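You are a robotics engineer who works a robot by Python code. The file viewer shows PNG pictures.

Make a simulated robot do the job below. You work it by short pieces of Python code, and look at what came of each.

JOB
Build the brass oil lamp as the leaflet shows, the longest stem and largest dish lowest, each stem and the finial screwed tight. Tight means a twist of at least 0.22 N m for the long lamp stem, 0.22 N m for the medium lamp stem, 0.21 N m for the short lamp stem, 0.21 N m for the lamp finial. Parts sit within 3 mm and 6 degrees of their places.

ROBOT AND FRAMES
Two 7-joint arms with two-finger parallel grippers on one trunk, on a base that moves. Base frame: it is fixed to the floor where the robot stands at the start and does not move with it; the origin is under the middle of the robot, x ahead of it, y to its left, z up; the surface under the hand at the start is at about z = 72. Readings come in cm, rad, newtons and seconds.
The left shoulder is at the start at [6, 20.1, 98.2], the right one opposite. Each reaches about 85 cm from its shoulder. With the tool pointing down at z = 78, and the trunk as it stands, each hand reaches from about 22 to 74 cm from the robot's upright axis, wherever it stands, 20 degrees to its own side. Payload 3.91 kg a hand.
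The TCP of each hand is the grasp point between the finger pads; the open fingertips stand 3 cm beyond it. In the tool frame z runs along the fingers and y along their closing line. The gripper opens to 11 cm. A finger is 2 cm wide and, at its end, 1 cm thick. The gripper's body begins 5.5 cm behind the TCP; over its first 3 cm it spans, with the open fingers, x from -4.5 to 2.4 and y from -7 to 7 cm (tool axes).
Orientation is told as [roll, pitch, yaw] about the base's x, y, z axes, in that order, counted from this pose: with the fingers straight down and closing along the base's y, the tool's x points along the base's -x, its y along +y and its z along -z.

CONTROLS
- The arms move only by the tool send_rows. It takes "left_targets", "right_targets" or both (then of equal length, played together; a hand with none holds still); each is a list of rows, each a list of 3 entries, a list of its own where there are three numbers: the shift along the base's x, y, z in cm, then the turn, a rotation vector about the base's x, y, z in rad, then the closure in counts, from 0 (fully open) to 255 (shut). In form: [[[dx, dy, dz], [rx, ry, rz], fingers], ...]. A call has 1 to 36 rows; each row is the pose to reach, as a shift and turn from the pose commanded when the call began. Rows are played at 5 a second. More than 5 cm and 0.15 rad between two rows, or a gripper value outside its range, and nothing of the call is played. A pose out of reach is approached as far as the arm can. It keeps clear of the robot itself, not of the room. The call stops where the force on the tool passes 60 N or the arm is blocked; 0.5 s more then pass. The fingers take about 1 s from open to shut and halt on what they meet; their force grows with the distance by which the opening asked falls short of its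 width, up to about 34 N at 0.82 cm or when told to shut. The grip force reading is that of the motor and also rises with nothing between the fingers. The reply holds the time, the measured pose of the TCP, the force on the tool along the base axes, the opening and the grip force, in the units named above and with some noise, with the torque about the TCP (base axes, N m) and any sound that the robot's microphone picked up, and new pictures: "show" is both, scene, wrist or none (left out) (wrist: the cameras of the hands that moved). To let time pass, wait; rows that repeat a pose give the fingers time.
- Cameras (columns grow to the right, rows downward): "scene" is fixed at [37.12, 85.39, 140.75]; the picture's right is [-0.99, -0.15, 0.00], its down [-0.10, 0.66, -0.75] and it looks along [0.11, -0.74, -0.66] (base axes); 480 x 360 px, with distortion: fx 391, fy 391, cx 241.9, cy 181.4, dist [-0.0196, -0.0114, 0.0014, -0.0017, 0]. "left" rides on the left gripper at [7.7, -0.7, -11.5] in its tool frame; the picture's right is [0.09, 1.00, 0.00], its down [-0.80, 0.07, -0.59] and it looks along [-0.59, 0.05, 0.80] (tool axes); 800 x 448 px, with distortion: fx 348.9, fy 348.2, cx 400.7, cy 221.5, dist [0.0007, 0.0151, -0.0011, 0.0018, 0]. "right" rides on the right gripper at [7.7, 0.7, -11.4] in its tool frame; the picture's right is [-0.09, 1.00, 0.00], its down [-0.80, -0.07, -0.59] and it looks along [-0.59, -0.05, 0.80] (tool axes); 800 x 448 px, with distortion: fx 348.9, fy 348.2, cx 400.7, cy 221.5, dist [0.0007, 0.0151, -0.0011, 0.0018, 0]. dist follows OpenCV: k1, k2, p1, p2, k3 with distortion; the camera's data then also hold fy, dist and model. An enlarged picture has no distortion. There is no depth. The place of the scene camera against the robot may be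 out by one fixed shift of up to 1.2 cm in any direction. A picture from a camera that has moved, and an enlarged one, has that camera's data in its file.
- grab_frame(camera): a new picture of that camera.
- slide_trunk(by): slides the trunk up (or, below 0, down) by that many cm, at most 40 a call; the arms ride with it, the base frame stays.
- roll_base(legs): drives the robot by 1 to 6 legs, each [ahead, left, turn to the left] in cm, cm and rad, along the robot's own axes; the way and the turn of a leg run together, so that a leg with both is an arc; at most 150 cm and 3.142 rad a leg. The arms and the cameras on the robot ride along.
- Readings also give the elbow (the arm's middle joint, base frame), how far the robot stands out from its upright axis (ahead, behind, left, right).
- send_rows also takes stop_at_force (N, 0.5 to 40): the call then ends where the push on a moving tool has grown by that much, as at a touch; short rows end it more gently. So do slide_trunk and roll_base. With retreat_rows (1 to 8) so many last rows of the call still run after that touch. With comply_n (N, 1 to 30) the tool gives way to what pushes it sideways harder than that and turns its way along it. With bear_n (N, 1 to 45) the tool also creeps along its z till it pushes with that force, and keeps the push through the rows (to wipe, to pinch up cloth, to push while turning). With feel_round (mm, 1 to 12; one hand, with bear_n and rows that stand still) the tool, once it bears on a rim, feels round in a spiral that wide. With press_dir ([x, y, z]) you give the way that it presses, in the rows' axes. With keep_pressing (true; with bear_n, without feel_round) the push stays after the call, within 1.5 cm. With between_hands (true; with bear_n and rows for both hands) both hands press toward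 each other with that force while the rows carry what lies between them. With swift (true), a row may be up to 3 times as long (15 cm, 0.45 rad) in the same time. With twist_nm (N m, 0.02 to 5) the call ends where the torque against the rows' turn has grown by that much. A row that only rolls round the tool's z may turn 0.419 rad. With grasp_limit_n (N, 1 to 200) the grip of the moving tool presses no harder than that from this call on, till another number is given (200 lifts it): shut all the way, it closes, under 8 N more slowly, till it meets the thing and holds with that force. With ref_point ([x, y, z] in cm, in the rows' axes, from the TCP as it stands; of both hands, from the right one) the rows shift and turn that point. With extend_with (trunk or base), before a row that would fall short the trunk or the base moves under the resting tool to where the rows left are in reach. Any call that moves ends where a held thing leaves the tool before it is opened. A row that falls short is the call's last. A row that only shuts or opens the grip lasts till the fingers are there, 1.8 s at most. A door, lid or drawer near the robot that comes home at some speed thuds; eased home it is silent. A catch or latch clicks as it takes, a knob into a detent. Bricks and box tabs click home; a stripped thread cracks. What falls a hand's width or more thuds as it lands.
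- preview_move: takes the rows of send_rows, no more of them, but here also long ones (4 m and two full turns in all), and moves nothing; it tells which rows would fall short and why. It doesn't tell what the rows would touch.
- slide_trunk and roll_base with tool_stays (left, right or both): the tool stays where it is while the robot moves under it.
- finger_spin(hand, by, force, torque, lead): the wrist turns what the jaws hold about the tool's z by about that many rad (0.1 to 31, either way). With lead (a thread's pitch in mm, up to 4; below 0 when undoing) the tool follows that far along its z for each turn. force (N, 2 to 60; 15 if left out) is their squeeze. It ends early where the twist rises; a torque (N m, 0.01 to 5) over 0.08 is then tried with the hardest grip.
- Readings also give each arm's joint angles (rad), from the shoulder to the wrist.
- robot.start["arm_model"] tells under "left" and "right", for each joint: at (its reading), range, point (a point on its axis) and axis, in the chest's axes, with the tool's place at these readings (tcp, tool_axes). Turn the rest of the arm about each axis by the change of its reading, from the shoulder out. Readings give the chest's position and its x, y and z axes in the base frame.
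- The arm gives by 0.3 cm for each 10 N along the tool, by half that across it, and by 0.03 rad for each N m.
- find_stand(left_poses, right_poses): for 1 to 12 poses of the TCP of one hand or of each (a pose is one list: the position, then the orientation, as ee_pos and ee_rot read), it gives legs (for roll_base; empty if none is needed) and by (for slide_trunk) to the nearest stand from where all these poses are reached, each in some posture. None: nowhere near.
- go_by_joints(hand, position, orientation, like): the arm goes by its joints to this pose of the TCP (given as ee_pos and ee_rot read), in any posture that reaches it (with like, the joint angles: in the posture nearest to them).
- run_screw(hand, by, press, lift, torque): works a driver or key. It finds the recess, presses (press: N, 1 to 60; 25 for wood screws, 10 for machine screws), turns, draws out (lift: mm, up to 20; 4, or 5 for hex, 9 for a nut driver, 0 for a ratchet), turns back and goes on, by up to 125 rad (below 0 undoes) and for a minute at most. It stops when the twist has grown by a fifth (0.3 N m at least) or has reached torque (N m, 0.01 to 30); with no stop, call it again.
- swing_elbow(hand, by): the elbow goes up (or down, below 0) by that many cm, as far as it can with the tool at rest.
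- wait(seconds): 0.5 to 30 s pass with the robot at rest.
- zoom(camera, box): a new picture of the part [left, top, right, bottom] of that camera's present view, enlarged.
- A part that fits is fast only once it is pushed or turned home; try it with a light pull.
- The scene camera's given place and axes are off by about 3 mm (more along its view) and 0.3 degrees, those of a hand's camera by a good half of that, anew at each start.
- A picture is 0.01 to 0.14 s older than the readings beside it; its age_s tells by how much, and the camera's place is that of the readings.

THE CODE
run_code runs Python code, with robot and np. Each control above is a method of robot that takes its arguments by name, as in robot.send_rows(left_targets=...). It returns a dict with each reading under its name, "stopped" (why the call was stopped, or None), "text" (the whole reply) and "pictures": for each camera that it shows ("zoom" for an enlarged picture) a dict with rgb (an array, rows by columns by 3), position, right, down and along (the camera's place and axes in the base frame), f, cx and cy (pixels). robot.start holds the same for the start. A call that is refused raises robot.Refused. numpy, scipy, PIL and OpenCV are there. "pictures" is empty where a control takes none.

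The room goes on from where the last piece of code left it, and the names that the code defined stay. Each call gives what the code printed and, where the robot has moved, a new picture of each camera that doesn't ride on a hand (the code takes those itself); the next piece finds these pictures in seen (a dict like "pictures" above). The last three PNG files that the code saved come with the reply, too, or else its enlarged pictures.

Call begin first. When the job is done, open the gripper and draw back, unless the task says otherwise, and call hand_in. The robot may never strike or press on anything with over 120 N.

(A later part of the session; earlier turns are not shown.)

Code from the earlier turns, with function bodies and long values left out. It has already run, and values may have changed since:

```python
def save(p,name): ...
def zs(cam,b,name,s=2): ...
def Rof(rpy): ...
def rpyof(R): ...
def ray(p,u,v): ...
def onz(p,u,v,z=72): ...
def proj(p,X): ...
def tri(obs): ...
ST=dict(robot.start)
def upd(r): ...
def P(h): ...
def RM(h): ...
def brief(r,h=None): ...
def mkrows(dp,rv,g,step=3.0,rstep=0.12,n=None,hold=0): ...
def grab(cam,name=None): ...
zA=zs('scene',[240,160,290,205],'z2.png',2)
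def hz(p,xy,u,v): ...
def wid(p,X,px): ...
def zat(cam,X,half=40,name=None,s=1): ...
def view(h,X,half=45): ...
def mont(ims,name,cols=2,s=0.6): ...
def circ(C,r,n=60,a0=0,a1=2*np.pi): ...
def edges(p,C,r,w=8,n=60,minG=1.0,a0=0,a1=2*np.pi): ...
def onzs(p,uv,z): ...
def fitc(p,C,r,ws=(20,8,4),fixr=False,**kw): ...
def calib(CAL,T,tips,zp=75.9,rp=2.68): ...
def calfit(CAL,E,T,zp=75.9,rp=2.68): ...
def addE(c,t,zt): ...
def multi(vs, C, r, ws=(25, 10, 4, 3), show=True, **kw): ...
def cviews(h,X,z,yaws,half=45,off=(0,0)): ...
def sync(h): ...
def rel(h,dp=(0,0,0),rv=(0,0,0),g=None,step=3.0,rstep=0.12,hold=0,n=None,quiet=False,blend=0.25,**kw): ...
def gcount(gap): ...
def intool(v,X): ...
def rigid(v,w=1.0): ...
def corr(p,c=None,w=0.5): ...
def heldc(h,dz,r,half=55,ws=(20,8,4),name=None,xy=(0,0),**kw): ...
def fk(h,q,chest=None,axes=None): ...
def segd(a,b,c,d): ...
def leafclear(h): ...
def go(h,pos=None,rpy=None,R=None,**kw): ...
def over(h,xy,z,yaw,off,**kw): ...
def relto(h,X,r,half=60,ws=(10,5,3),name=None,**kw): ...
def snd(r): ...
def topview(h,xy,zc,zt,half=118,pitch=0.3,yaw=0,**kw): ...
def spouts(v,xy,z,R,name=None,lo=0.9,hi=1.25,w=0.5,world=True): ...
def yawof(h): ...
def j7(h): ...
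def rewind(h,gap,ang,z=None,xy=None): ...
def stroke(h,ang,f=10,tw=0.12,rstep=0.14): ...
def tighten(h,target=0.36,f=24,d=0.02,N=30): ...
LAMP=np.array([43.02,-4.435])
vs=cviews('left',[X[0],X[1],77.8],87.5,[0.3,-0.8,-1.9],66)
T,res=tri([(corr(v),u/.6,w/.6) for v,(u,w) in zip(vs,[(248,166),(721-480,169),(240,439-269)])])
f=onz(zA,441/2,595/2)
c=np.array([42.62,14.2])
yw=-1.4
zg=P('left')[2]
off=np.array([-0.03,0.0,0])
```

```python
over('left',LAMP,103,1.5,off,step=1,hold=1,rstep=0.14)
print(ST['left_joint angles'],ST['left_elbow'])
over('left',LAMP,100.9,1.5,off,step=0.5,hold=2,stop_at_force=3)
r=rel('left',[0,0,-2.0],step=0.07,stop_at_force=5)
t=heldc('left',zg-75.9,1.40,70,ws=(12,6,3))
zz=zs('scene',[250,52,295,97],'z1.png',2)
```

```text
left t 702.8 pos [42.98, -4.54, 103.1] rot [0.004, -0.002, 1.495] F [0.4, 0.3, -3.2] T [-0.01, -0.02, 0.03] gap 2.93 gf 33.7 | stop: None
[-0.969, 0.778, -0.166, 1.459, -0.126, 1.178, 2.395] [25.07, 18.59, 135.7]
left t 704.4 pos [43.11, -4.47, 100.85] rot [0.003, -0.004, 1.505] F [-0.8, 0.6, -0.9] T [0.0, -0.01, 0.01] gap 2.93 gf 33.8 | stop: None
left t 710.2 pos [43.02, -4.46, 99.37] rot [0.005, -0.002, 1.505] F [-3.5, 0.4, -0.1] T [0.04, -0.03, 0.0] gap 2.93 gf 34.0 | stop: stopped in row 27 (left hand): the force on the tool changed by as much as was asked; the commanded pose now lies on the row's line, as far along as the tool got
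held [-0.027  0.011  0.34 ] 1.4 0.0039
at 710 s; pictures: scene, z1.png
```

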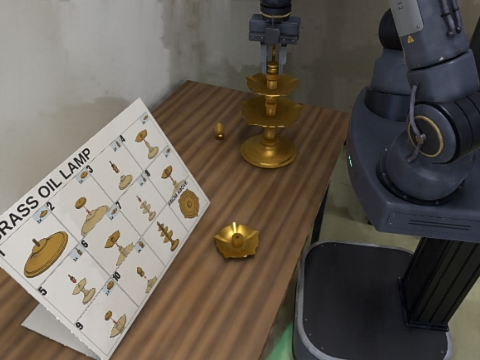

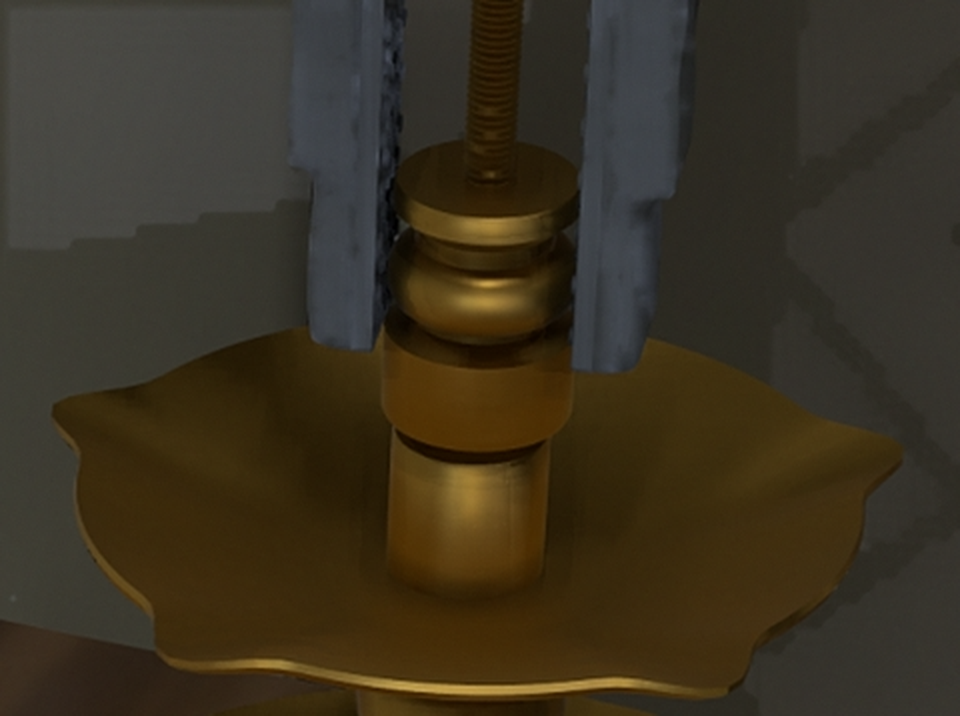

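```python
rel('left',[-0.04,0,0],hold=2)
r=rel('left',[0,0,0],[0,0,-4.8],rstep=0.16,bear_n=5,twist_nm=0.15); print(ST['left_joint angles'],snd(r))
LL=np.array([42.98,-4.44])
if not r['stopped']:
  for k in range(4):
    rewind('left',4.5,4.8,xy=LL)
    r=stroke('left',4.8,rstep=0.14)
    if r['stopped']: break
zz=zs('scene',[250,52,295,97],'z1.png',2)
```

```text
left t 710.9 pos [43.02, -4.46, 99.37] rot [0.005, -0.002, 1.505] F [-3.5, 1.2, -1.1] T [-0.03, 0.03, -0.02] gap 2.93 gf 34.1 | stop: None
left t 717.4 pos [42.89, -4.49, 99.23] rot [0.0, -0.004, 2.989] F [-3.7, 1.9, -0.2] T [-0.04, 0.07, 0.03] gap 2.93 gf 33.9 | stop: None
[-0.342, 0.995, 0.819, 1.515, -0.876, 1.344, -1.878] []
left t 725.3 pos [42.97, -4.39, 99.09] rot [0.008, 0.002, 1.502] F [-3.9, 0.3, 0.2] T [0.05, 0.01, 0.02] gap 2.87 gf 9.5 | stop: None
left t 733.2 pos [42.91, -4.42, 99.06] rot [-0.003, -0.003, 2.978] F [-6.0, -0.2, 0.9] T [-0.04, 0.18, 0.03] gap 2.87 gf 9.5 | stop: None
turned 4.81 j [-0.349, 0.991, 0.803, 1.52, -0.873, 1.332, -1.885] []
left t 741.2 pos [43.03, -4.36, 98.9] rot [0.002, 0.007, 1.503] F [-1.8, 0.0, -0.1] T [0.02, 0.04, -0.01] gap 2.96 gf 9.6 | stop: None
left t 749.1 pos [43.03, -4.51, 98.96] rot [0.004, 0.001, 2.995] F [-5.1, -2.5, 0.9] T [-0.07, 0.14, 0.06] gap 2.96 gf 9.8 | stop: None
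turned 4.79 j [-0.353, 0.984, 0.791, 1.525, -0.864, 1.318, -1.878] []
left t 757.3 pos [42.87, -4.43, 98.89] rot [-0.001, -0.002, 1.512] F [1.0, -0.2, 1.3] T [0.01, 0.0, -0.02] gap 3.0 gf 9.1 | stop: None
left t 765.5 pos [43.16, -4.45, 98.9] rot [0.006, 0.002, 3.011] F [-0.4, -0.4, -0.2] T [-0.02, -0.05, -0.1] gap 2.91 gf 8.6 | stop: stopped in row 18 (left hand): the torque grew by the amount asked; the commanded pose is now the measured one
turned 4.78 j [-0.358, 0.981, 0.777, 1.522, -0.855, 1.307, -1.869] []
at 766 s; pictures: scene, z1.png
```

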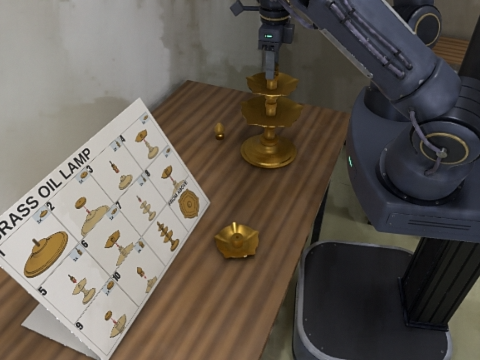

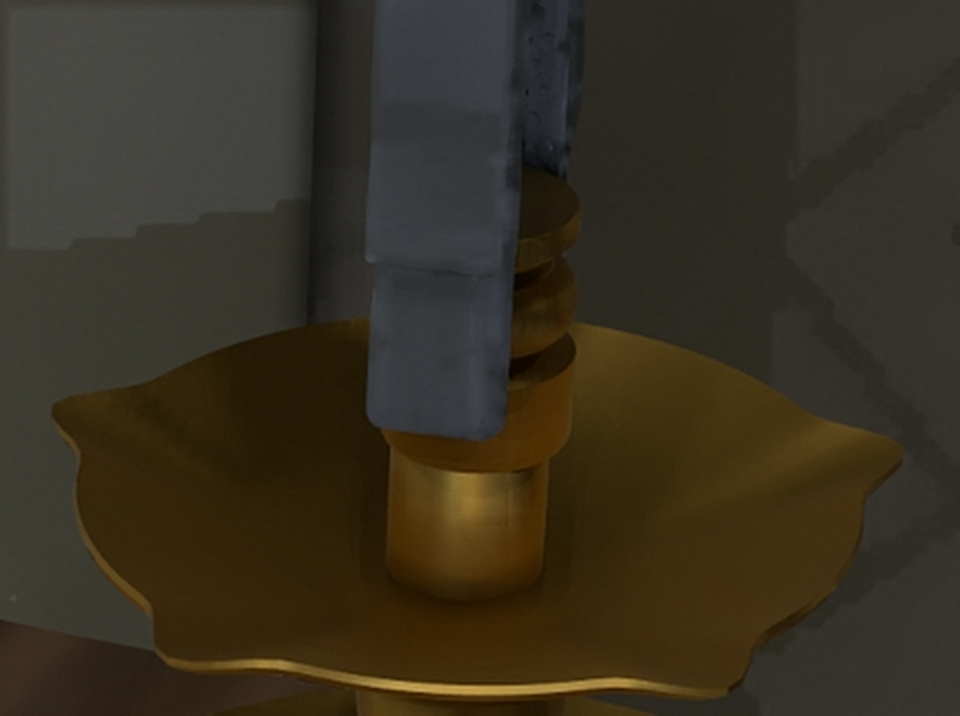

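```python
def tighten(h,target=0.35,f=24,d=0.02,N=40):
    rel(h,g=255,hold=3,grasp_limit_n=f)
    out=[]
    for i in range(N):
        r=rel(h,rv=[0,0,-d],hold=1,quiet=True,blend=0)
        out.append((r[h+'_ee_rot'][2],r[h+'_torque'][2]))
        if snd(r): print(snd(r))
        if len(out)>2 and np.mean([o[1] for o in out[-3:]])>target or out[-1][1]>target+0.1: break
    print(out); brief(r,h)
rewind('left',4.5,3.6,xy=[42.94,-4.44],z=99.0)
tighten('left',0.345)
zz=zs('scene',[235,60,305,130],'z1.png',2)
```

```text
left t 771.8 pos [42.93, -4.42, 99.17] rot [-0.002, 0.001, 0.335] F [1.6, -3.3, 2.1] T [0.0, 0.0, 0.03] gap 2.93 gf 20.2 | stop: None
[(0.323, 0.19), (0.301, 0.17), (0.281, 0.17), (0.265, 0.17), (0.245, 0.18), (0.225, 0.21), (0.204, 0.2), (0.181, 0.22), (0.161, 0.18), (0.147, 0.25), (0.124, 0.22), (0.103, 0.15), (0.084, 0.25), (0.061, 0.22), (0.04, 0.19), (0.019, 0.17), (-0.004, 0.18), (-0.016, 0.2), (-0.04, 0.15), (-0.06, 0.15), (-0.075, 0.14), (-0.098, 0.13), (-0.125, 0.03), (-0.138, 0.1), (-0.161, 0.08), (-0.184, 0.02), (-0.206, 0.05), (-0.217, 0.1), (-0.241, 0.14), (-0.259, 0.21), (-0.279, 0.25), (-0.298, 0.24), (-0.318, 0.26), (-0.337, 0.25), (-0.355, 0.23), (-0.374, 0.24), (-0.392, 0.3), (-0.413, 0.27), (-0.435, 0.28), (-0.457, 0.27)]
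left t 792.6 pos [42.92, -4.4, 99.06] rot [0.001, 0.002, -0.457] F [0.2, 2.0, 0.3] T [-0.02, -0.01, 0.27] gap 2.88 gf 18.9 | stop: None
at 793 s; pictures: scene, z1.png
```

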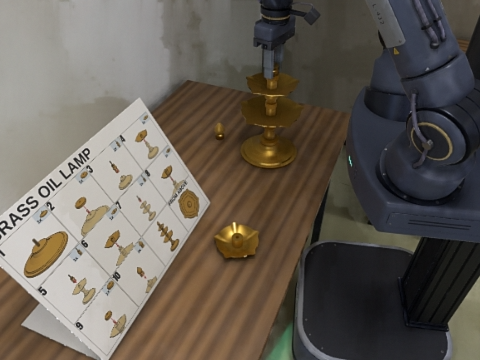

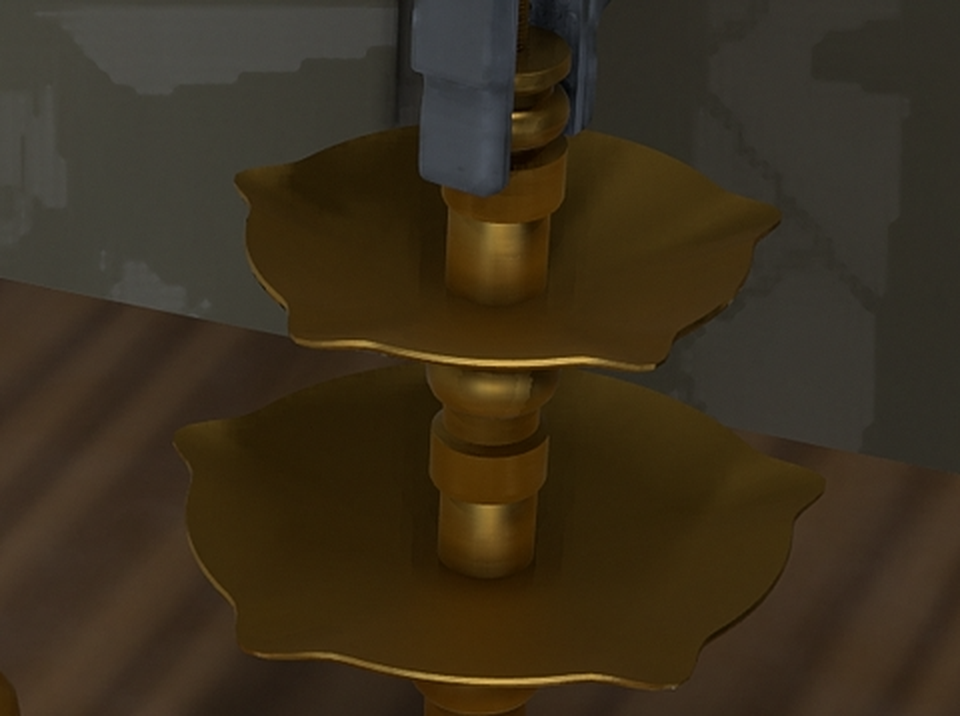

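```python
tighten('left',0.345,f=200,N=22)
zz=zs('scene',[235,60,305,130],'z1.png',2)
```

```text
left t 793.5 pos [42.93, -4.4, 99.06] rot [0.0, 0.003, -0.463] F [0.1, 0.7, 0.0] T [-0.04, -0.01, 0.14] gap 2.87 gf 33.4 | stop: None
[(-0.471, 0.31), (-0.496, 0.33), (-0.512, 0.28), (-0.532, 0.37), (-0.56, 0.34), (-0.575, 0.35)]
left t 796.5 pos [42.93, -4.4, 99.05] rot [0.001, 0.002, -0.575] F [-0.1, 0.9, 0.8] T [-0.05, -0.05, 0.35] gap 2.87 gf 33.2 | stop: None
at 797 s; pictures: scene, z1.png
```

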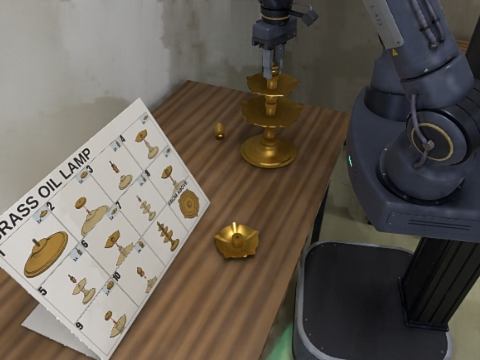

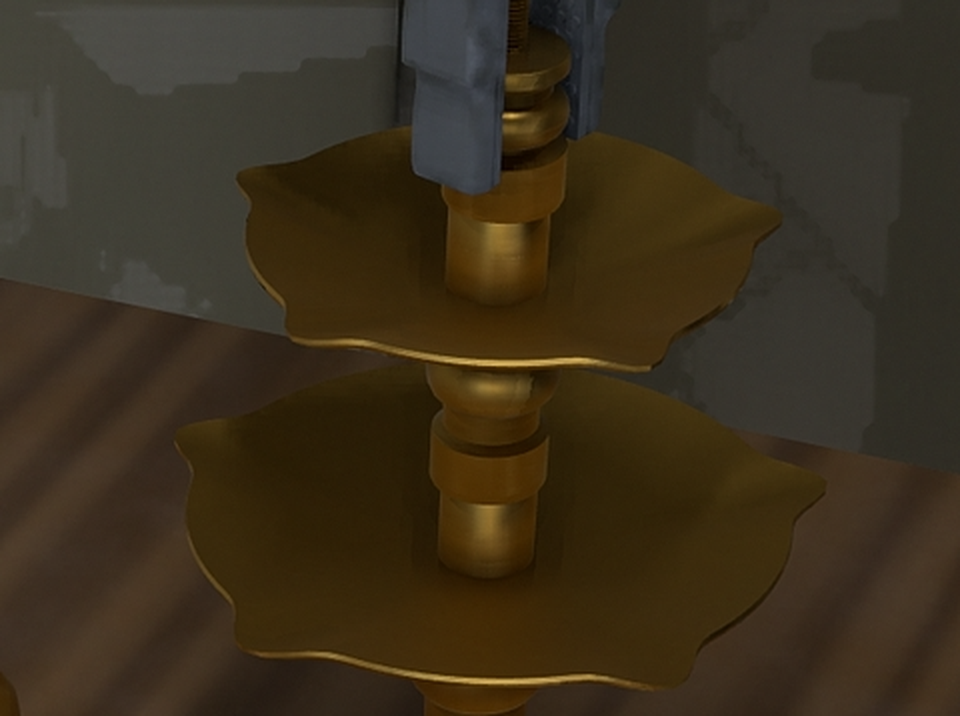

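```python
rel('left',rv=[0,0,0.015],quiet=True)
rel('left',g=gcount(6),hold=3,grasp_limit_n=200)
rel('left',[0,0,10.5],step=1.5,quiet=True)
vs=cviews('left',[LAMP[0],LAMP[1],100.5],109.5,[-2.3,-1.1,0,1.2],72)
T,res=tri([(corr(v),*proj(corr(v),[LAMP[0],LAMP[1],104])[0]) for v in vs])
s3=multi(vs,[LAMP[0],LAMP[1],98.8],1.40,ws=(12,6,4,3))
s4=multi(vs,[s3[0],s3[1],104.0],0.30,ws=(8,4,3),show=False)
go('left',[LAMP[0],LAMP[1],113],[0,0,0],quiet=True)
d1=topview('left',LAMP,125,94.3,half=118)
aM=spouts(d1,LAMP,94.1,6.15,'z0.png')
d2=topview('left',LAMP,134,90,half=85)
aL=spouts(d2,LAMP,86.6,7.7,'z1.png',lo=0.96);
```

```text
left t 798.4 pos [42.98, -4.4, 98.94] rot [0.002, 0.003, -0.567] F [-1.4, -0.8, 0.7] T [0.04, -0.01, -0.01] gap 5.98 gf 0.1 | stop: None
  [42.94  -4.393 98.8  ] 1.402 0.0059 57
  [42.924 -4.365 98.8  ] 1.41 0.0134 54
  [42.903 -4.49  98.8  ] 1.405 0.0069 59
  [42.907 -4.472 98.8  ] 1.39 0.006 54
joint [42.929 -4.437 98.675  1.411] 0.0155
  [ 42.992  -4.308 104.   ] 0.388 0.0039 51
  [ 42.89  -4.4  104.  ] 0.308 0.0064 51
  [ 42.878  -4.487 104.   ] 0.313 0.0059 53
  [ 42.915  -4.488 104.   ] 0.294 0.0012 60
joint [ 42.933  -4.44  103.857   0.317] 0.0195
spout deg 52.84 R [ 6.141  0.963  0.132  0.031 -0.027] score 0.777
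!! fell short [ 46.82  -3.79 119.39] [ 46.989  -3.817 120.796] chest axes: [[1.0, -0.0014, -0.0018], [0.0014, 1.0, 0.0011], [0.0018, -0.0011, 1.0]]
spout deg 52.91 R [ 7.503  1.182  0.133  0.043 -0.073] score 0.531
at 815 s; pictures: scene, m.png, z0.png, z1.png
```

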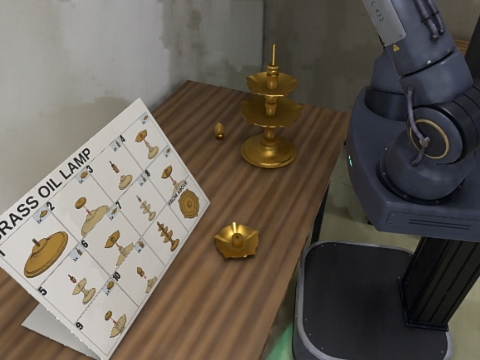

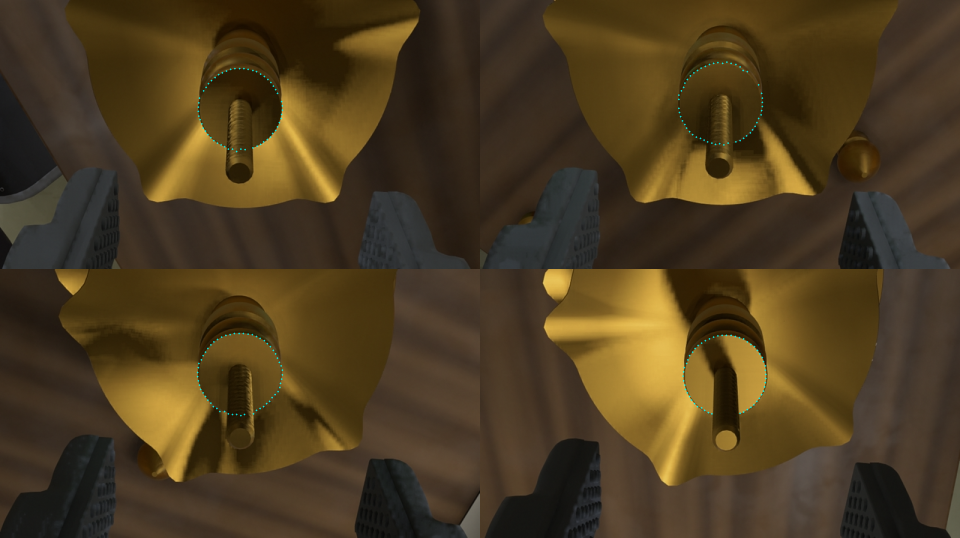

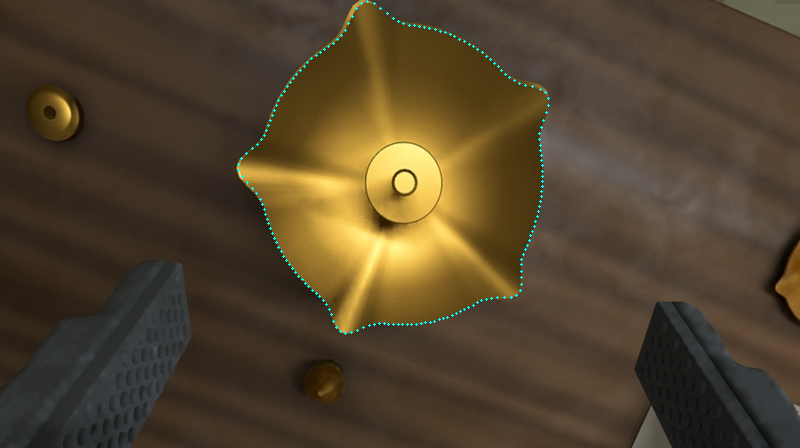

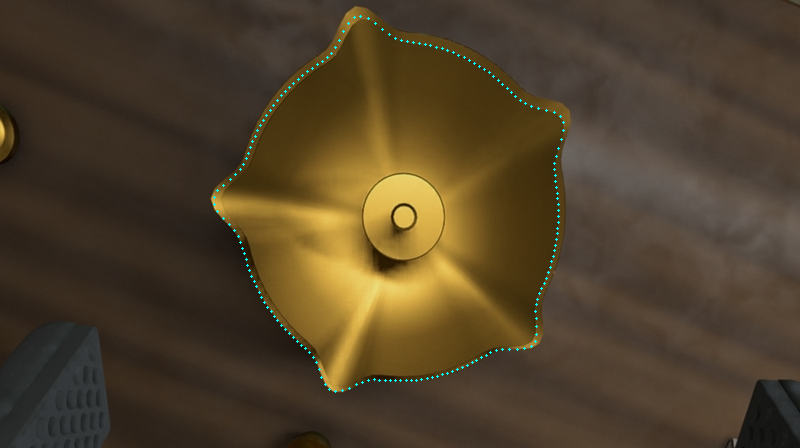

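```python
aL=spouts(d2,LAMP,86.6,8.15,'z1.png',lo=0.925,hi=1.18)
go('left',[44,14,114],[0,0,0],quiet=True)
go('left',[43,29,92],[0,0,0],hold=2)
ds=view('left',[46.6,29.8,74],95); save(ds,'z0.png')
```

```text
spout deg 53.26 R [ 7.709  1.21   0.131 -0.142  0.045] score 0.731
left t 820.1 pos [43.31, 28.8, 91.91] rot [0.001, -0.002, -0.003] F [0.0, -0.1, 1.0] T [0.0, -0.02, 0.0] gap 11.01 gf 0.0 | stop: None
at 820 s; pictures: scene, z1.png, z0.png
```

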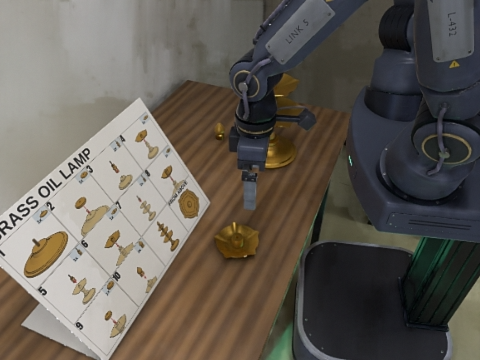

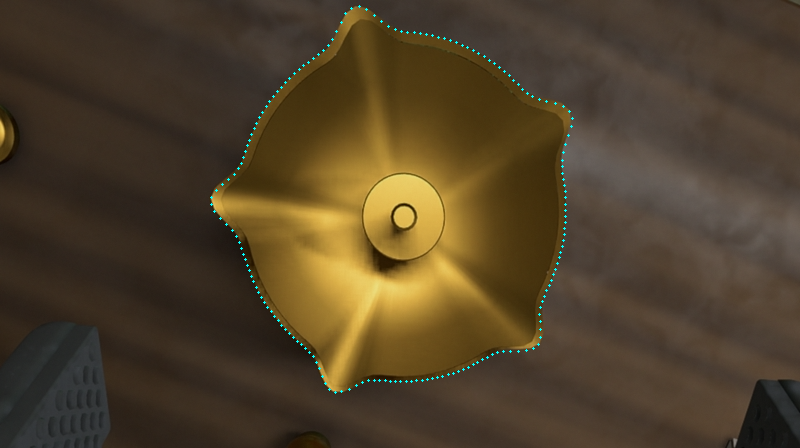

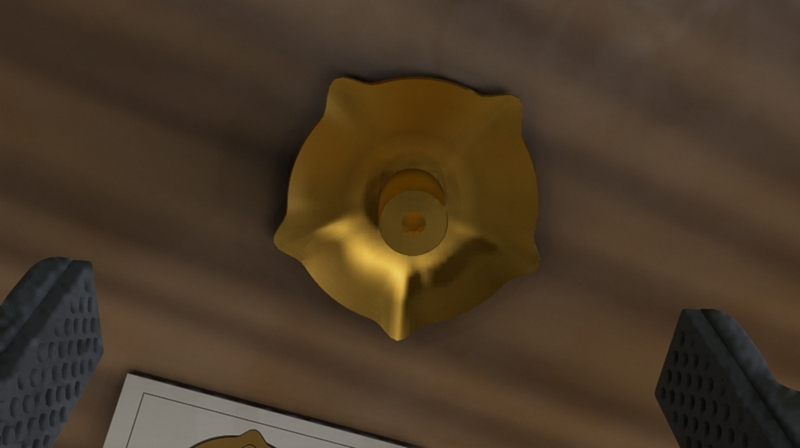

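```python
X=onz(corr(ds),413,222,74.7); print(X)
go('left',[X[0],X[1],88],[0,0,0],g=gcount(7),quiet=True)
vs=cviews('left',X,85,[-1.3,1.1,0],45)
print(leafclear('left'))
dS=multi(vs,X,0.435,ws=(25,10,4,3))
dS2=multi(vs,dS[:3],1.2,ws=(12,6,4,3),show=False)
aS=spouts(ds,dS[:2],73.9,4.65,'z0.png')
```

```text
[46.433 30.11  74.7  ]
[np.float64(27.0), np.float64(18.1)]
  [46.491 30.144 74.7  ] 0.435 0.0029 58
  [46.401 30.201 74.7  ] 0.436 0.0021 60
  [46.417 30.214 74.7  ] 0.437 0.0022 60
joint [46.417 30.187 74.762  0.436] 0.023
  [46.488 30.149 74.762] 1.203 0.0051 55
  [46.408 30.186 74.762] 1.204 0.0058 60
  [46.415 30.221 74.762] 1.21 0.0057 57
joint [46.424 30.183 74.796  1.205] 0.0243
spout deg 71.03 R [ 4.556  0.702  0.135 -0.055 -0.103] score 0.77
at 830 s; pictures: scene, m.png, z0.png
```

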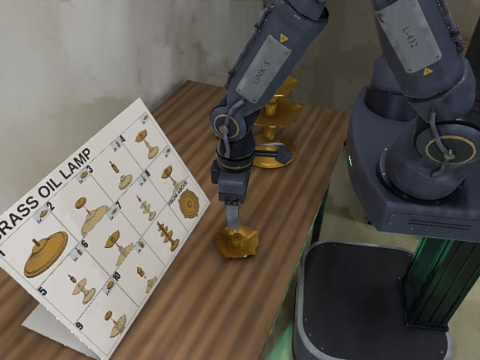

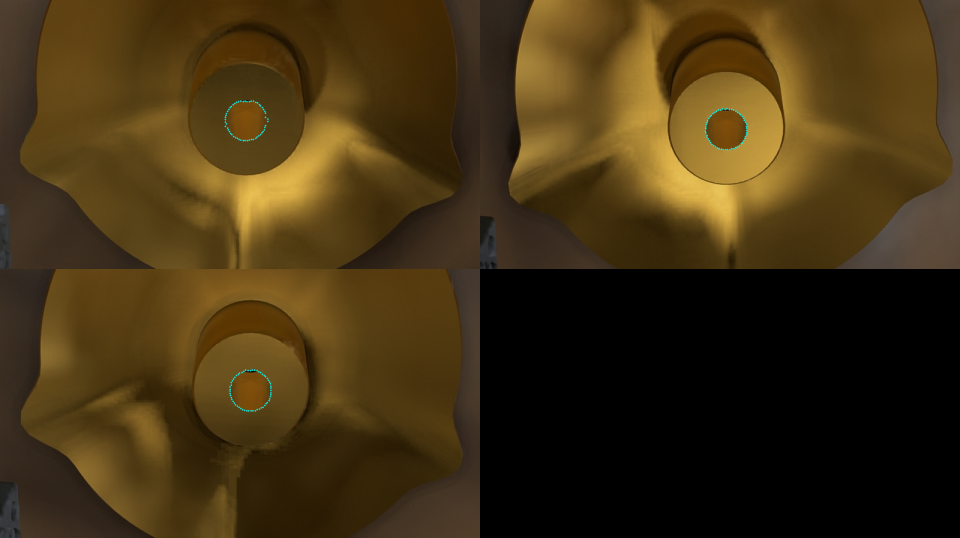

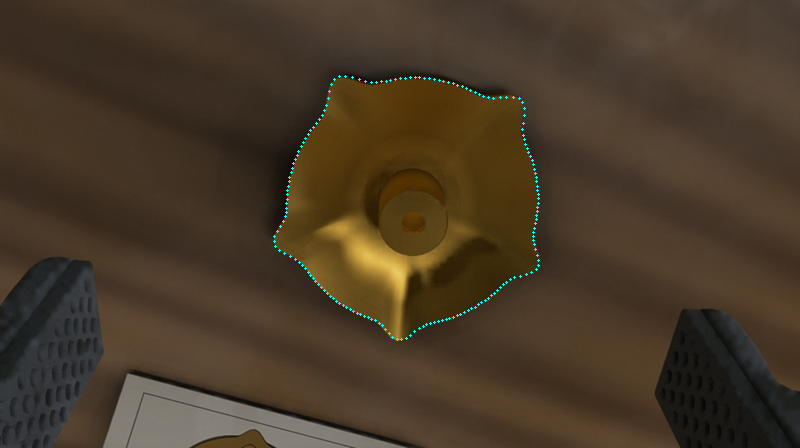

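```python
c=np.array([46.43,30.185])
go('left',[c[0],c[1],80],[0,0,0],g=gcount(3.6),rstep=0.14,hold=1,quiet=True)
go('left',[c[0],c[1],76.35],[0,0,0],step=0.3,hold=2,stop_at_force=2.5)
t=heldc('left',P('left')[2]-74.68,0.437,55,ws=(15,6,3))
rel('left',g=255,hold=4,grasp_limit_n=200)
zg=P('left')[2]; yg=yawof('left')
t=heldc('left',zg-74.68,0.437,55,ws=(15,6,3))
rel('left',[0,0,1.5],step=0.3,hold=3)
t=heldc('left',zg-74.68,0.437,55,ws=(15,6,3),name='z0.png')
dh=view('left',P('left')+[0,0,-2.4],150)
aSh=spouts(dh,(P('left')+RM('left')@t)[:2],P('left')[2]-(zg-73.9),4.56,'z1.png',w=1); print(yawof('left'))
```

```text
left t 834.4 pos [46.39, 30.41, 76.27] rot [-0.003, 0.003, 0.0] F [0.5, -0.8, 0.9] T [-0.01, 0.0, 0.0] gap 3.6 gf 0.0 | stop: None
held [-0.056 -0.048  1.59 ] 0.436 0.0027
left t 836.0 pos [46.33, 30.31, 76.41] rot [-0.001, -0.004, 0.001] F [1.3, 0.2, 0.6] T [0.03, -0.05, 0.04] gap 2.37 gf 34.0 | stop: None
held [-0.051  0.013  1.73 ] 0.437 0.0026
left t 837.7 pos [46.41, 30.24, 77.92] rot [0.0, -0.002, 0.001] F [0.3, 0.7, -2.1] T [-0.02, -0.02, 0.01] gap 2.37 gf 33.8 | stop: None
held [-0.05   0.011  1.73 ] 0.439 0.0023
spout deg 70.36 R [ 4.512  0.691  0.139 -0.207 -0.013] score 0.551
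0.001
at 838 s; pictures: scene, z0.png, z1.png
```

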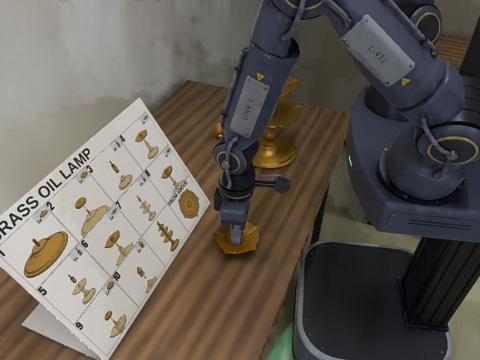

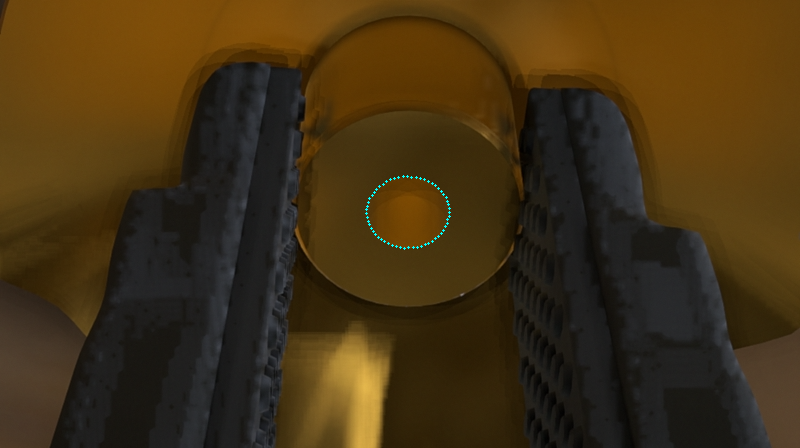

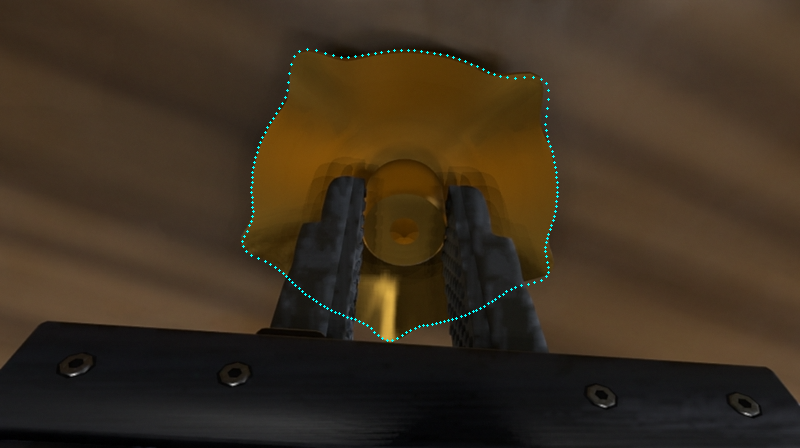

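```python
off=np.array([-0.06,0.005,0]); yw=-0.29; LL=np.array([42.93,-4.44])
go('left',[45,28,95],step=2,quiet=True)
go('left',[44,16,111.5],[0,0,yw],step=2,quiet=True)
over('left',LL,111.5,yw,off,step=2,hold=1)
over('left',LL,108.9,yw,off,step=0.5,hold=2,stop_at_force=3)
r=rel('left',[0,0,-3.0],step=0.12,stop_at_force=3.5)
if not r['stopped']: r=rel('left',[0,0,-3.2],step=0.12,stop_at_force=4)
t=heldc('left',zg-74.68,0.437,55,ws=(15,6,3),name='z0.png')
zz=zs('scene',[235,45,315,125],'z1.png',2)
```

```text
left t 846.1 pos [42.81, -4.52, 111.49] rot [-0.001, -0.001, -0.29] F [-0.8, 0.3, -3.1] T [-0.01, 0.0, 0.01] gap 2.37 gf 34.1 | stop: None
left t 848.0 pos [42.79, -4.46, 108.84] rot [-0.001, -0.001, -0.29] F [0.5, -0.4, -1.8] T [-0.02, 0.02, -0.02] gap 2.37 gf 34.4 | stop: None
left t 853.4 pos [42.82, -4.48, 105.8] rot [-0.001, -0.001, -0.292] F [-0.4, -0.4, -2.6] T [0.0, 0.0, 0.02] gap 2.37 gf 34.1 | stop: None
left t 859.5 pos [42.83, -4.47, 102.99] rot [-0.001, -0.001, -0.29] F [-0.5, -0.2, -0.7] T [-0.01, -0.06, -0.01] gap 2.37 gf 33.6 | stop: stopped in row 27 (left hand): the force on the tool changed by as much as was asked; the commanded pose now lies on the row's line, as far along as the tool got
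held [-0.001 -0.001  1.73 ] 0.394 0.0059
at 859 s; pictures: scene, z0.png, z1.png
```

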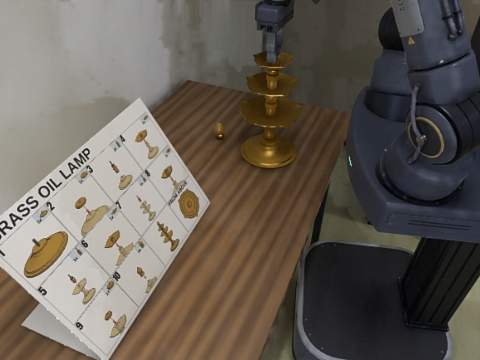

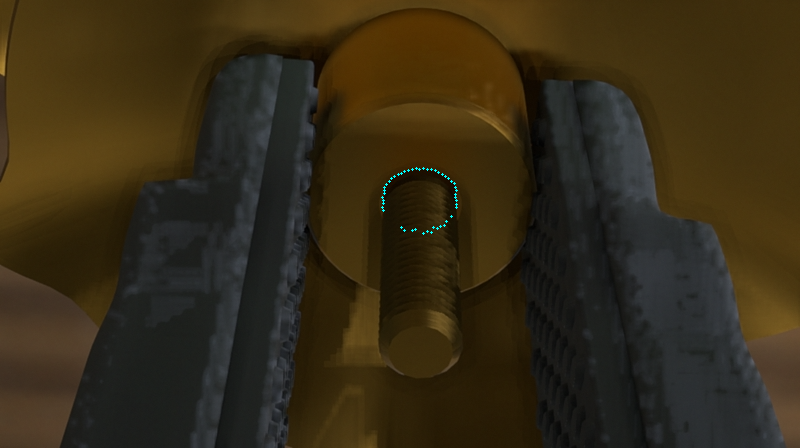

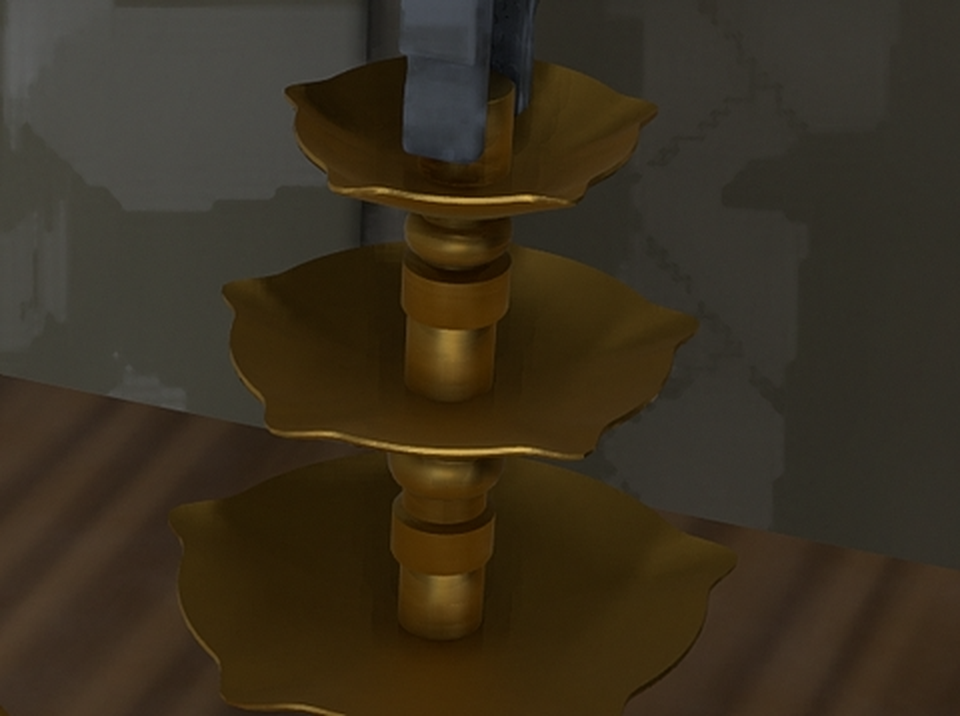

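```python
rel('left',[0,0,-0.03],hold=2)
rel('left',g=gcount(3.9),hold=3)
rel('left',[0,0,8],step=1.2,quiet=True)
go('left',[38,22,112],[0,0,0],quiet=True)
go('left',[28,42,106],[0,0,0],g=0,quiet=True)
r=upd(robot.slide_trunk(by=7)); sync('left'); sync('right'); brief(r)
go('right',[LAMP[0],LAMP[1],116],[0,0,0],g=gcount(7),quiet=True)
vs=cviews('right',[LAMP[0],LAMP[1],102.3],110.5,[0,1.3,2.4,-1.3],55)
s3=multi(vs,[LAMP[0],LAMP[1],101.35],1.205,ws=(12,6,4,3))
s4=multi(vs,[s3[0],s3[1],103.9],0.30,ws=(6,4,3),show=False)
go('right',[LAMP[0],LAMP[1],116],[0,0,0],quiet=True)
def allspouts(h='right'):
    d2=topview(h,LAMP,142,92,half=75); print(P(h))
    save(d2,'z1.png')
    a=spouts(d2,LAMP,86.6,8.15,lo=0.925,hi=1.18)
    b=spouts(d2,LAMP,94.1,6.45,lo=0.925,hi=1.13)
    c=spouts(d2,LAMP,100.6,4.56,'z0.png',lo=0.9,hi=1.19)
    return d2
d2=allspouts()
```

```text
left t 860.1 pos [42.83, -4.47, 102.99] rot [-0.001, -0.001, -0.29] F [0.4, 0.7, -0.5] T [0.03, -0.05, 0.02] gap 2.37 gf 33.9 | stop: None
left t 861.5 pos [42.79, -4.43, 102.97] rot [0.001, -0.001, -0.29] F [-0.1, -0.5, -0.2] T [-0.01, 0.01, -0.01] gap 3.86 gf 0.0 | stop: None
left t 869.6 pos [28.18, 41.97, 112.69] rot [0.002, -0.001, 0.001] F [-0.1, 0.7, 0.1] T [0.02, 0.03, -0.01] gap 11.0 gf 0.2 | stop: None
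right t 869.6 pos [44.02, -29.99, 118.99] rot [0.001, 0.002, 0.002] F [-0.3, -0.1, 0.5] T [0.01, 0.01, -0.01] gap 11.0 gf 0.0 | stop: None
  [ 42.894  -4.425 101.35 ] 1.214 0.005 54
  [ 42.907  -4.417 101.35 ] 1.207 0.0068 53
  [ 42.994  -4.425 101.35 ] 1.212 0.0055 54
  [ 42.9    -4.449 101.35 ] 1.215 0.0099 50
joint [ 42.926  -4.423 101.305   1.216] 0.0168
  [ 42.967  -4.444 103.9  ] 0.318 0.0089 52
  [ 42.966  -4.412 103.9  ] 0.315 0.0056 57
  [ 43.046  -4.436 103.9  ] 0.313 0.0067 58
  [ 42.953  -4.495 103.9  ] 0.314 0.0068 55
joint [ 42.979  -4.449 103.923   0.318] 0.0254
[ 47.09  -4.94 128.71]
spout deg 53.65 R [ 7.73   1.217  0.133  0.043 -0.067] score 0.744
spout deg 49.73 R [ 6.678  0.574  0.102  0.059 -0.034] score 0.547
spout deg 54.94 R [ 4.557  0.708  0.134  0.032 -0.028] score 0.637
at 887 s; pictures: scene, m.png, z1.png, z0.png
```

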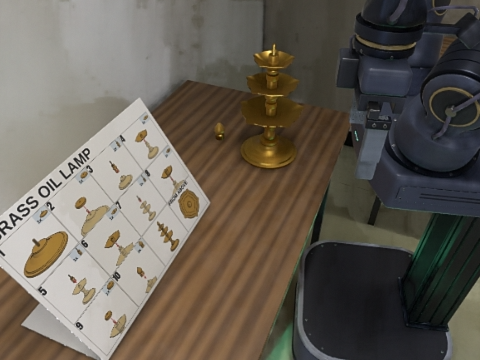

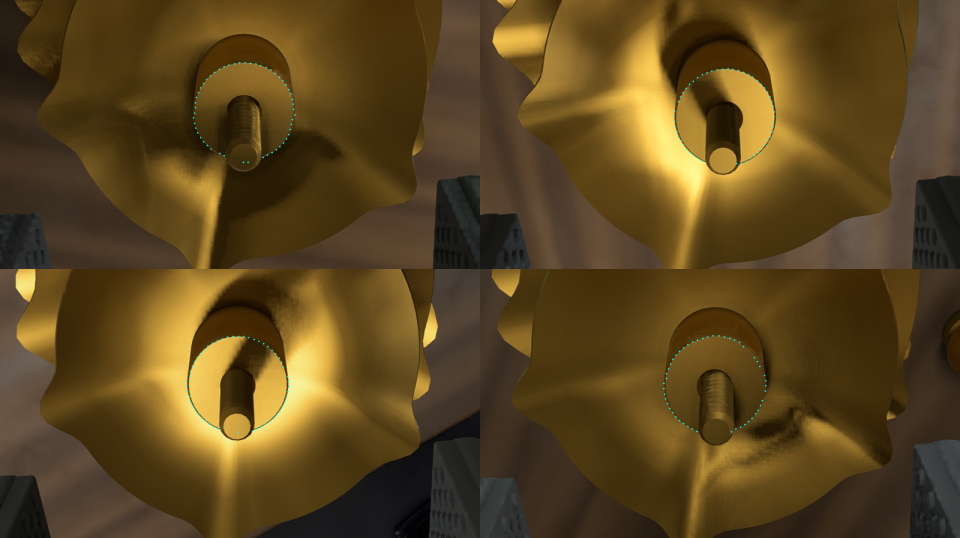

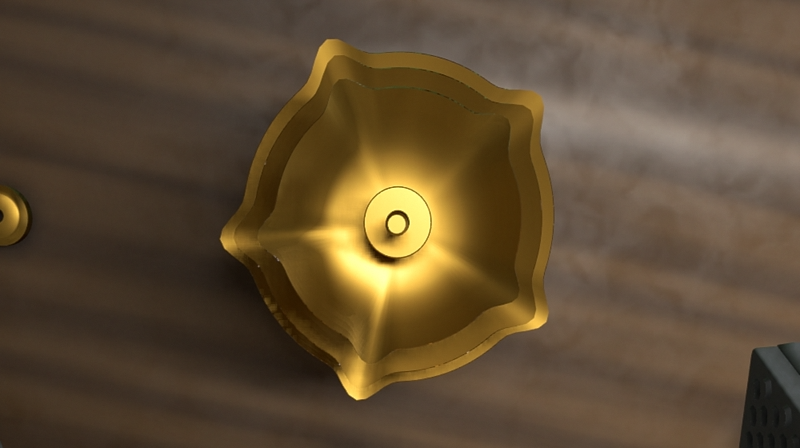

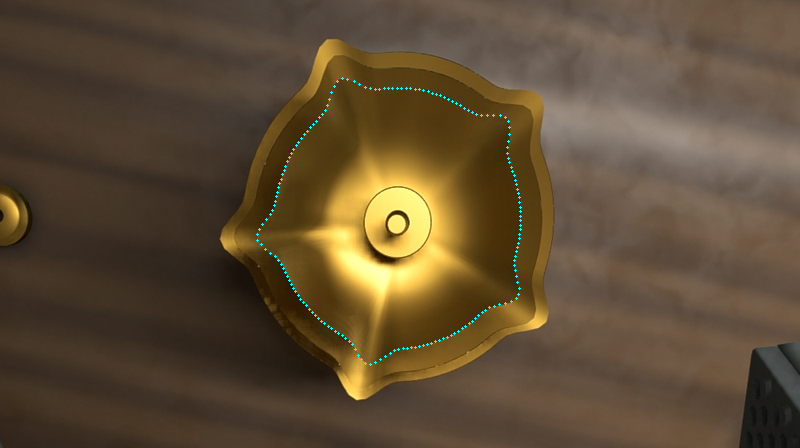

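```python
LAMP=np.array([42.98,-4.445])
go('right',[42,-26,116],[0,0,0],quiet=True)
go('right',[40,-30,88],[0,0,0],g=gcount(6.5),hold=2,quiet=True)
v=view('right',[39.9,-30.2,73],50); save(v,'z0.png')
print(P('right'),ST['right_joint angles'])
```

```text
[ 40.25 -29.95  88.05] [0.143, 0.635, -0.539, 2.039, 0.044, 0.347, -0.606]
at 892 s; pictures: scene, z0.png
```

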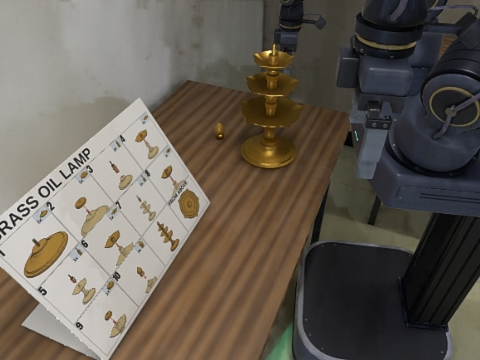

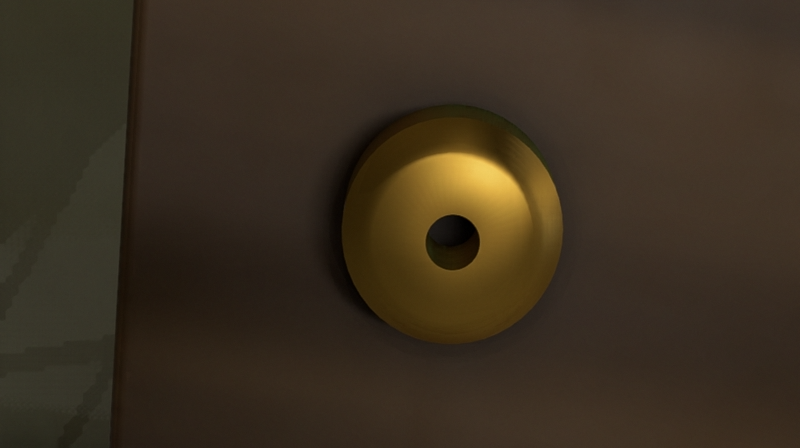

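```python
X=onz(corr(v),453,242,73.3); print(X)
go('right',[X[0],X[1],96],[0,0,0],quiet=True)
r=upd(robot.slide_trunk(by=-10)); sync('left'); sync('right'); brief(r)
vs=cviews('right',X,83,[-0.9,1.5,0.3],48)
print(ST['right_joint angles'])
rS=multi(vs,X,0.435,ws=(25,10,4,3))
rS2=multi(vs,[rS[0],rS[1],rS[2]-0.4],1.8,ws=(15,6,4,3),show=False)
```

```text
[ 40.285 -29.318  73.3  ]
left t 895.1 pos [28.08, 42.11, 102.82] rot [0.002, -0.001, 0.001] F [0.6, 0.7, -0.8] T [0.02, -0.03, -0.02] gap 11.0 gf 0.0 | stop: None
right t 895.1 pos [40.19, -29.3, 85.94] rot [0.0, 0.001, 0.001] F [0.5, -0.1, 0.5] T [0.0, 0.01, 0.01] gap 6.53 gf 0.0 | stop: None
[0.061, 0.483, -0.555, 2.054, -0.106, 0.489, -0.747]
  [ 40.218 -29.427  73.3  ] 0.442 0.0009 60
  [ 40.319 -29.219  73.3  ] 0.441 0.0009 60
  [ 40.236 -29.285  73.3  ] 0.439 0.0009 60
joint [ 40.196 -29.325  73.537   0.439] 0.034
  [ 40.174 -29.355  73.137] 1.8 0.0024 60
  [ 40.305 -29.308  73.137] 1.802 0.0028 59
  [ 40.152 -29.303  73.137] 1.791 0.0026 60
joint [ 40.197 -29.325  73.133   1.798] 0.0347
at 904 s; pictures: scene, m.png
```

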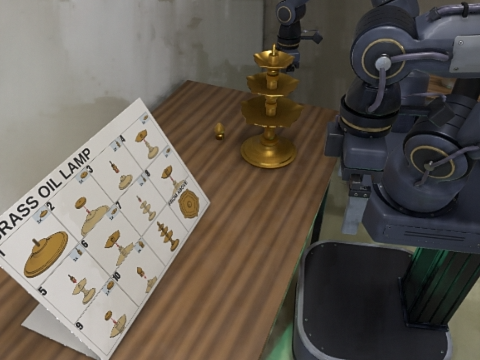

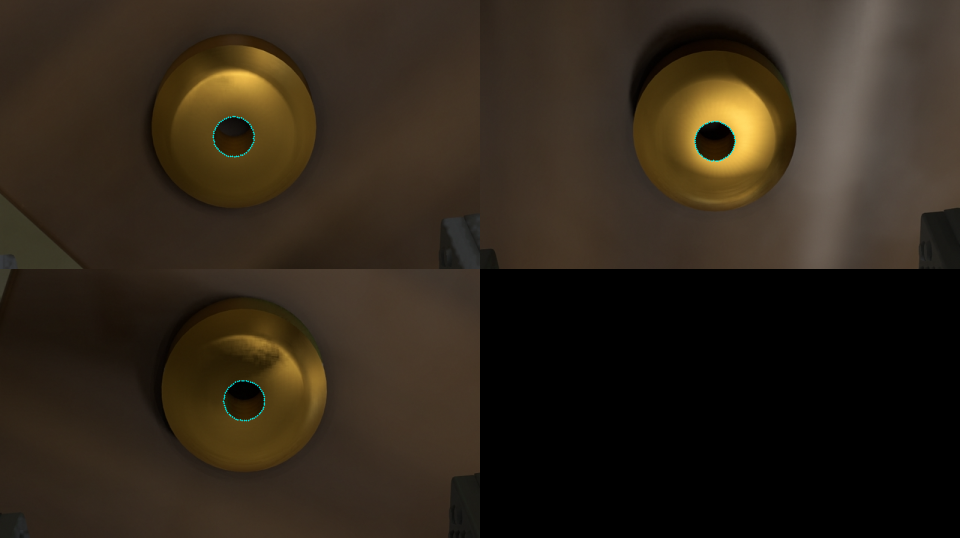

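```python
c=np.array([40.22,-29.32]); yw=0.9
go('right',[c[0],c[1],79],[0,0,yw],g=gcount(5.2),hold=1,quiet=True)
go('right',[c[0],c[1],75.8],[0,0,yw],step=0.6,hold=2,stop_at_force=3)
r=rel('right',[0,0,-1.2],step=0.1,stop_at_force=3)
t=heldc('right',P('right')[2]-73.35,0.437,55,ws=(15,6,3))
r=rel('right',g=255,hold=4,grasp_limit_n=12)
zg=P('right')[2]
t=heldc('right',zg-73.35,0.437,55,ws=(15,6,3))
rel('right',[0,0,0.6],step=0.1,hold=3)
t=heldc('right',zg-73.35,0.437,55,ws=(15,6,3))
r=upd(robot.wait(seconds=2)); print(r['right_mean force'])
t=heldc('right',zg-73.35,0.437,55,ws=(15,6,3),name='z0.png')
```

```text
right t 907.5 pos [40.14, -29.36, 75.94] rot [-0.002, 0.001, 0.9] F [0.6, 0.6, -0.1] T [0.03, -0.01, 0.02] gap 5.2 gf 0.0 | stop: None
right t 910.1 pos [40.18, -29.27, 75.11] rot [-0.002, 0.001, 0.9] F [0.0, 0.6, 0.3] T [-0.03, -0.01, 0.02] gap 5.2 gf 0.0 | stop: stopped in row 11 (right hand): the force on the tool changed by as much as was asked; the commanded pose now lies on the row's line, as far along as the tool got
held [-0.085 -0.105  1.76 ] 0.445 0.0021
right t 912.7 pos [40.22, -29.29, 75.06] rot [0.004, 0.003, 0.901] F [1.6, 0.5, 1.1] T [0.02, 0.0, 0.01] gap 3.57 gf 10.2 | stop: None
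held [-0.139 -0.062  1.709] 0.443 0.0025
right t 914.6 pos [40.04, -29.25, 75.59] rot [0.004, 0.003, 0.901] F [-0.4, 0.7, -0.8] T [0.01, -0.01, 0.0] gap 3.57 gf 10.3 | stop: None
held [-0.138 -0.059  1.709] 0.443 0.0024
[-0.06, -0.09, -0.93]
held [-0.138 -0.059  1.709] 0.443 0.0025
at 917 s; pictures: scene, z0.png
```

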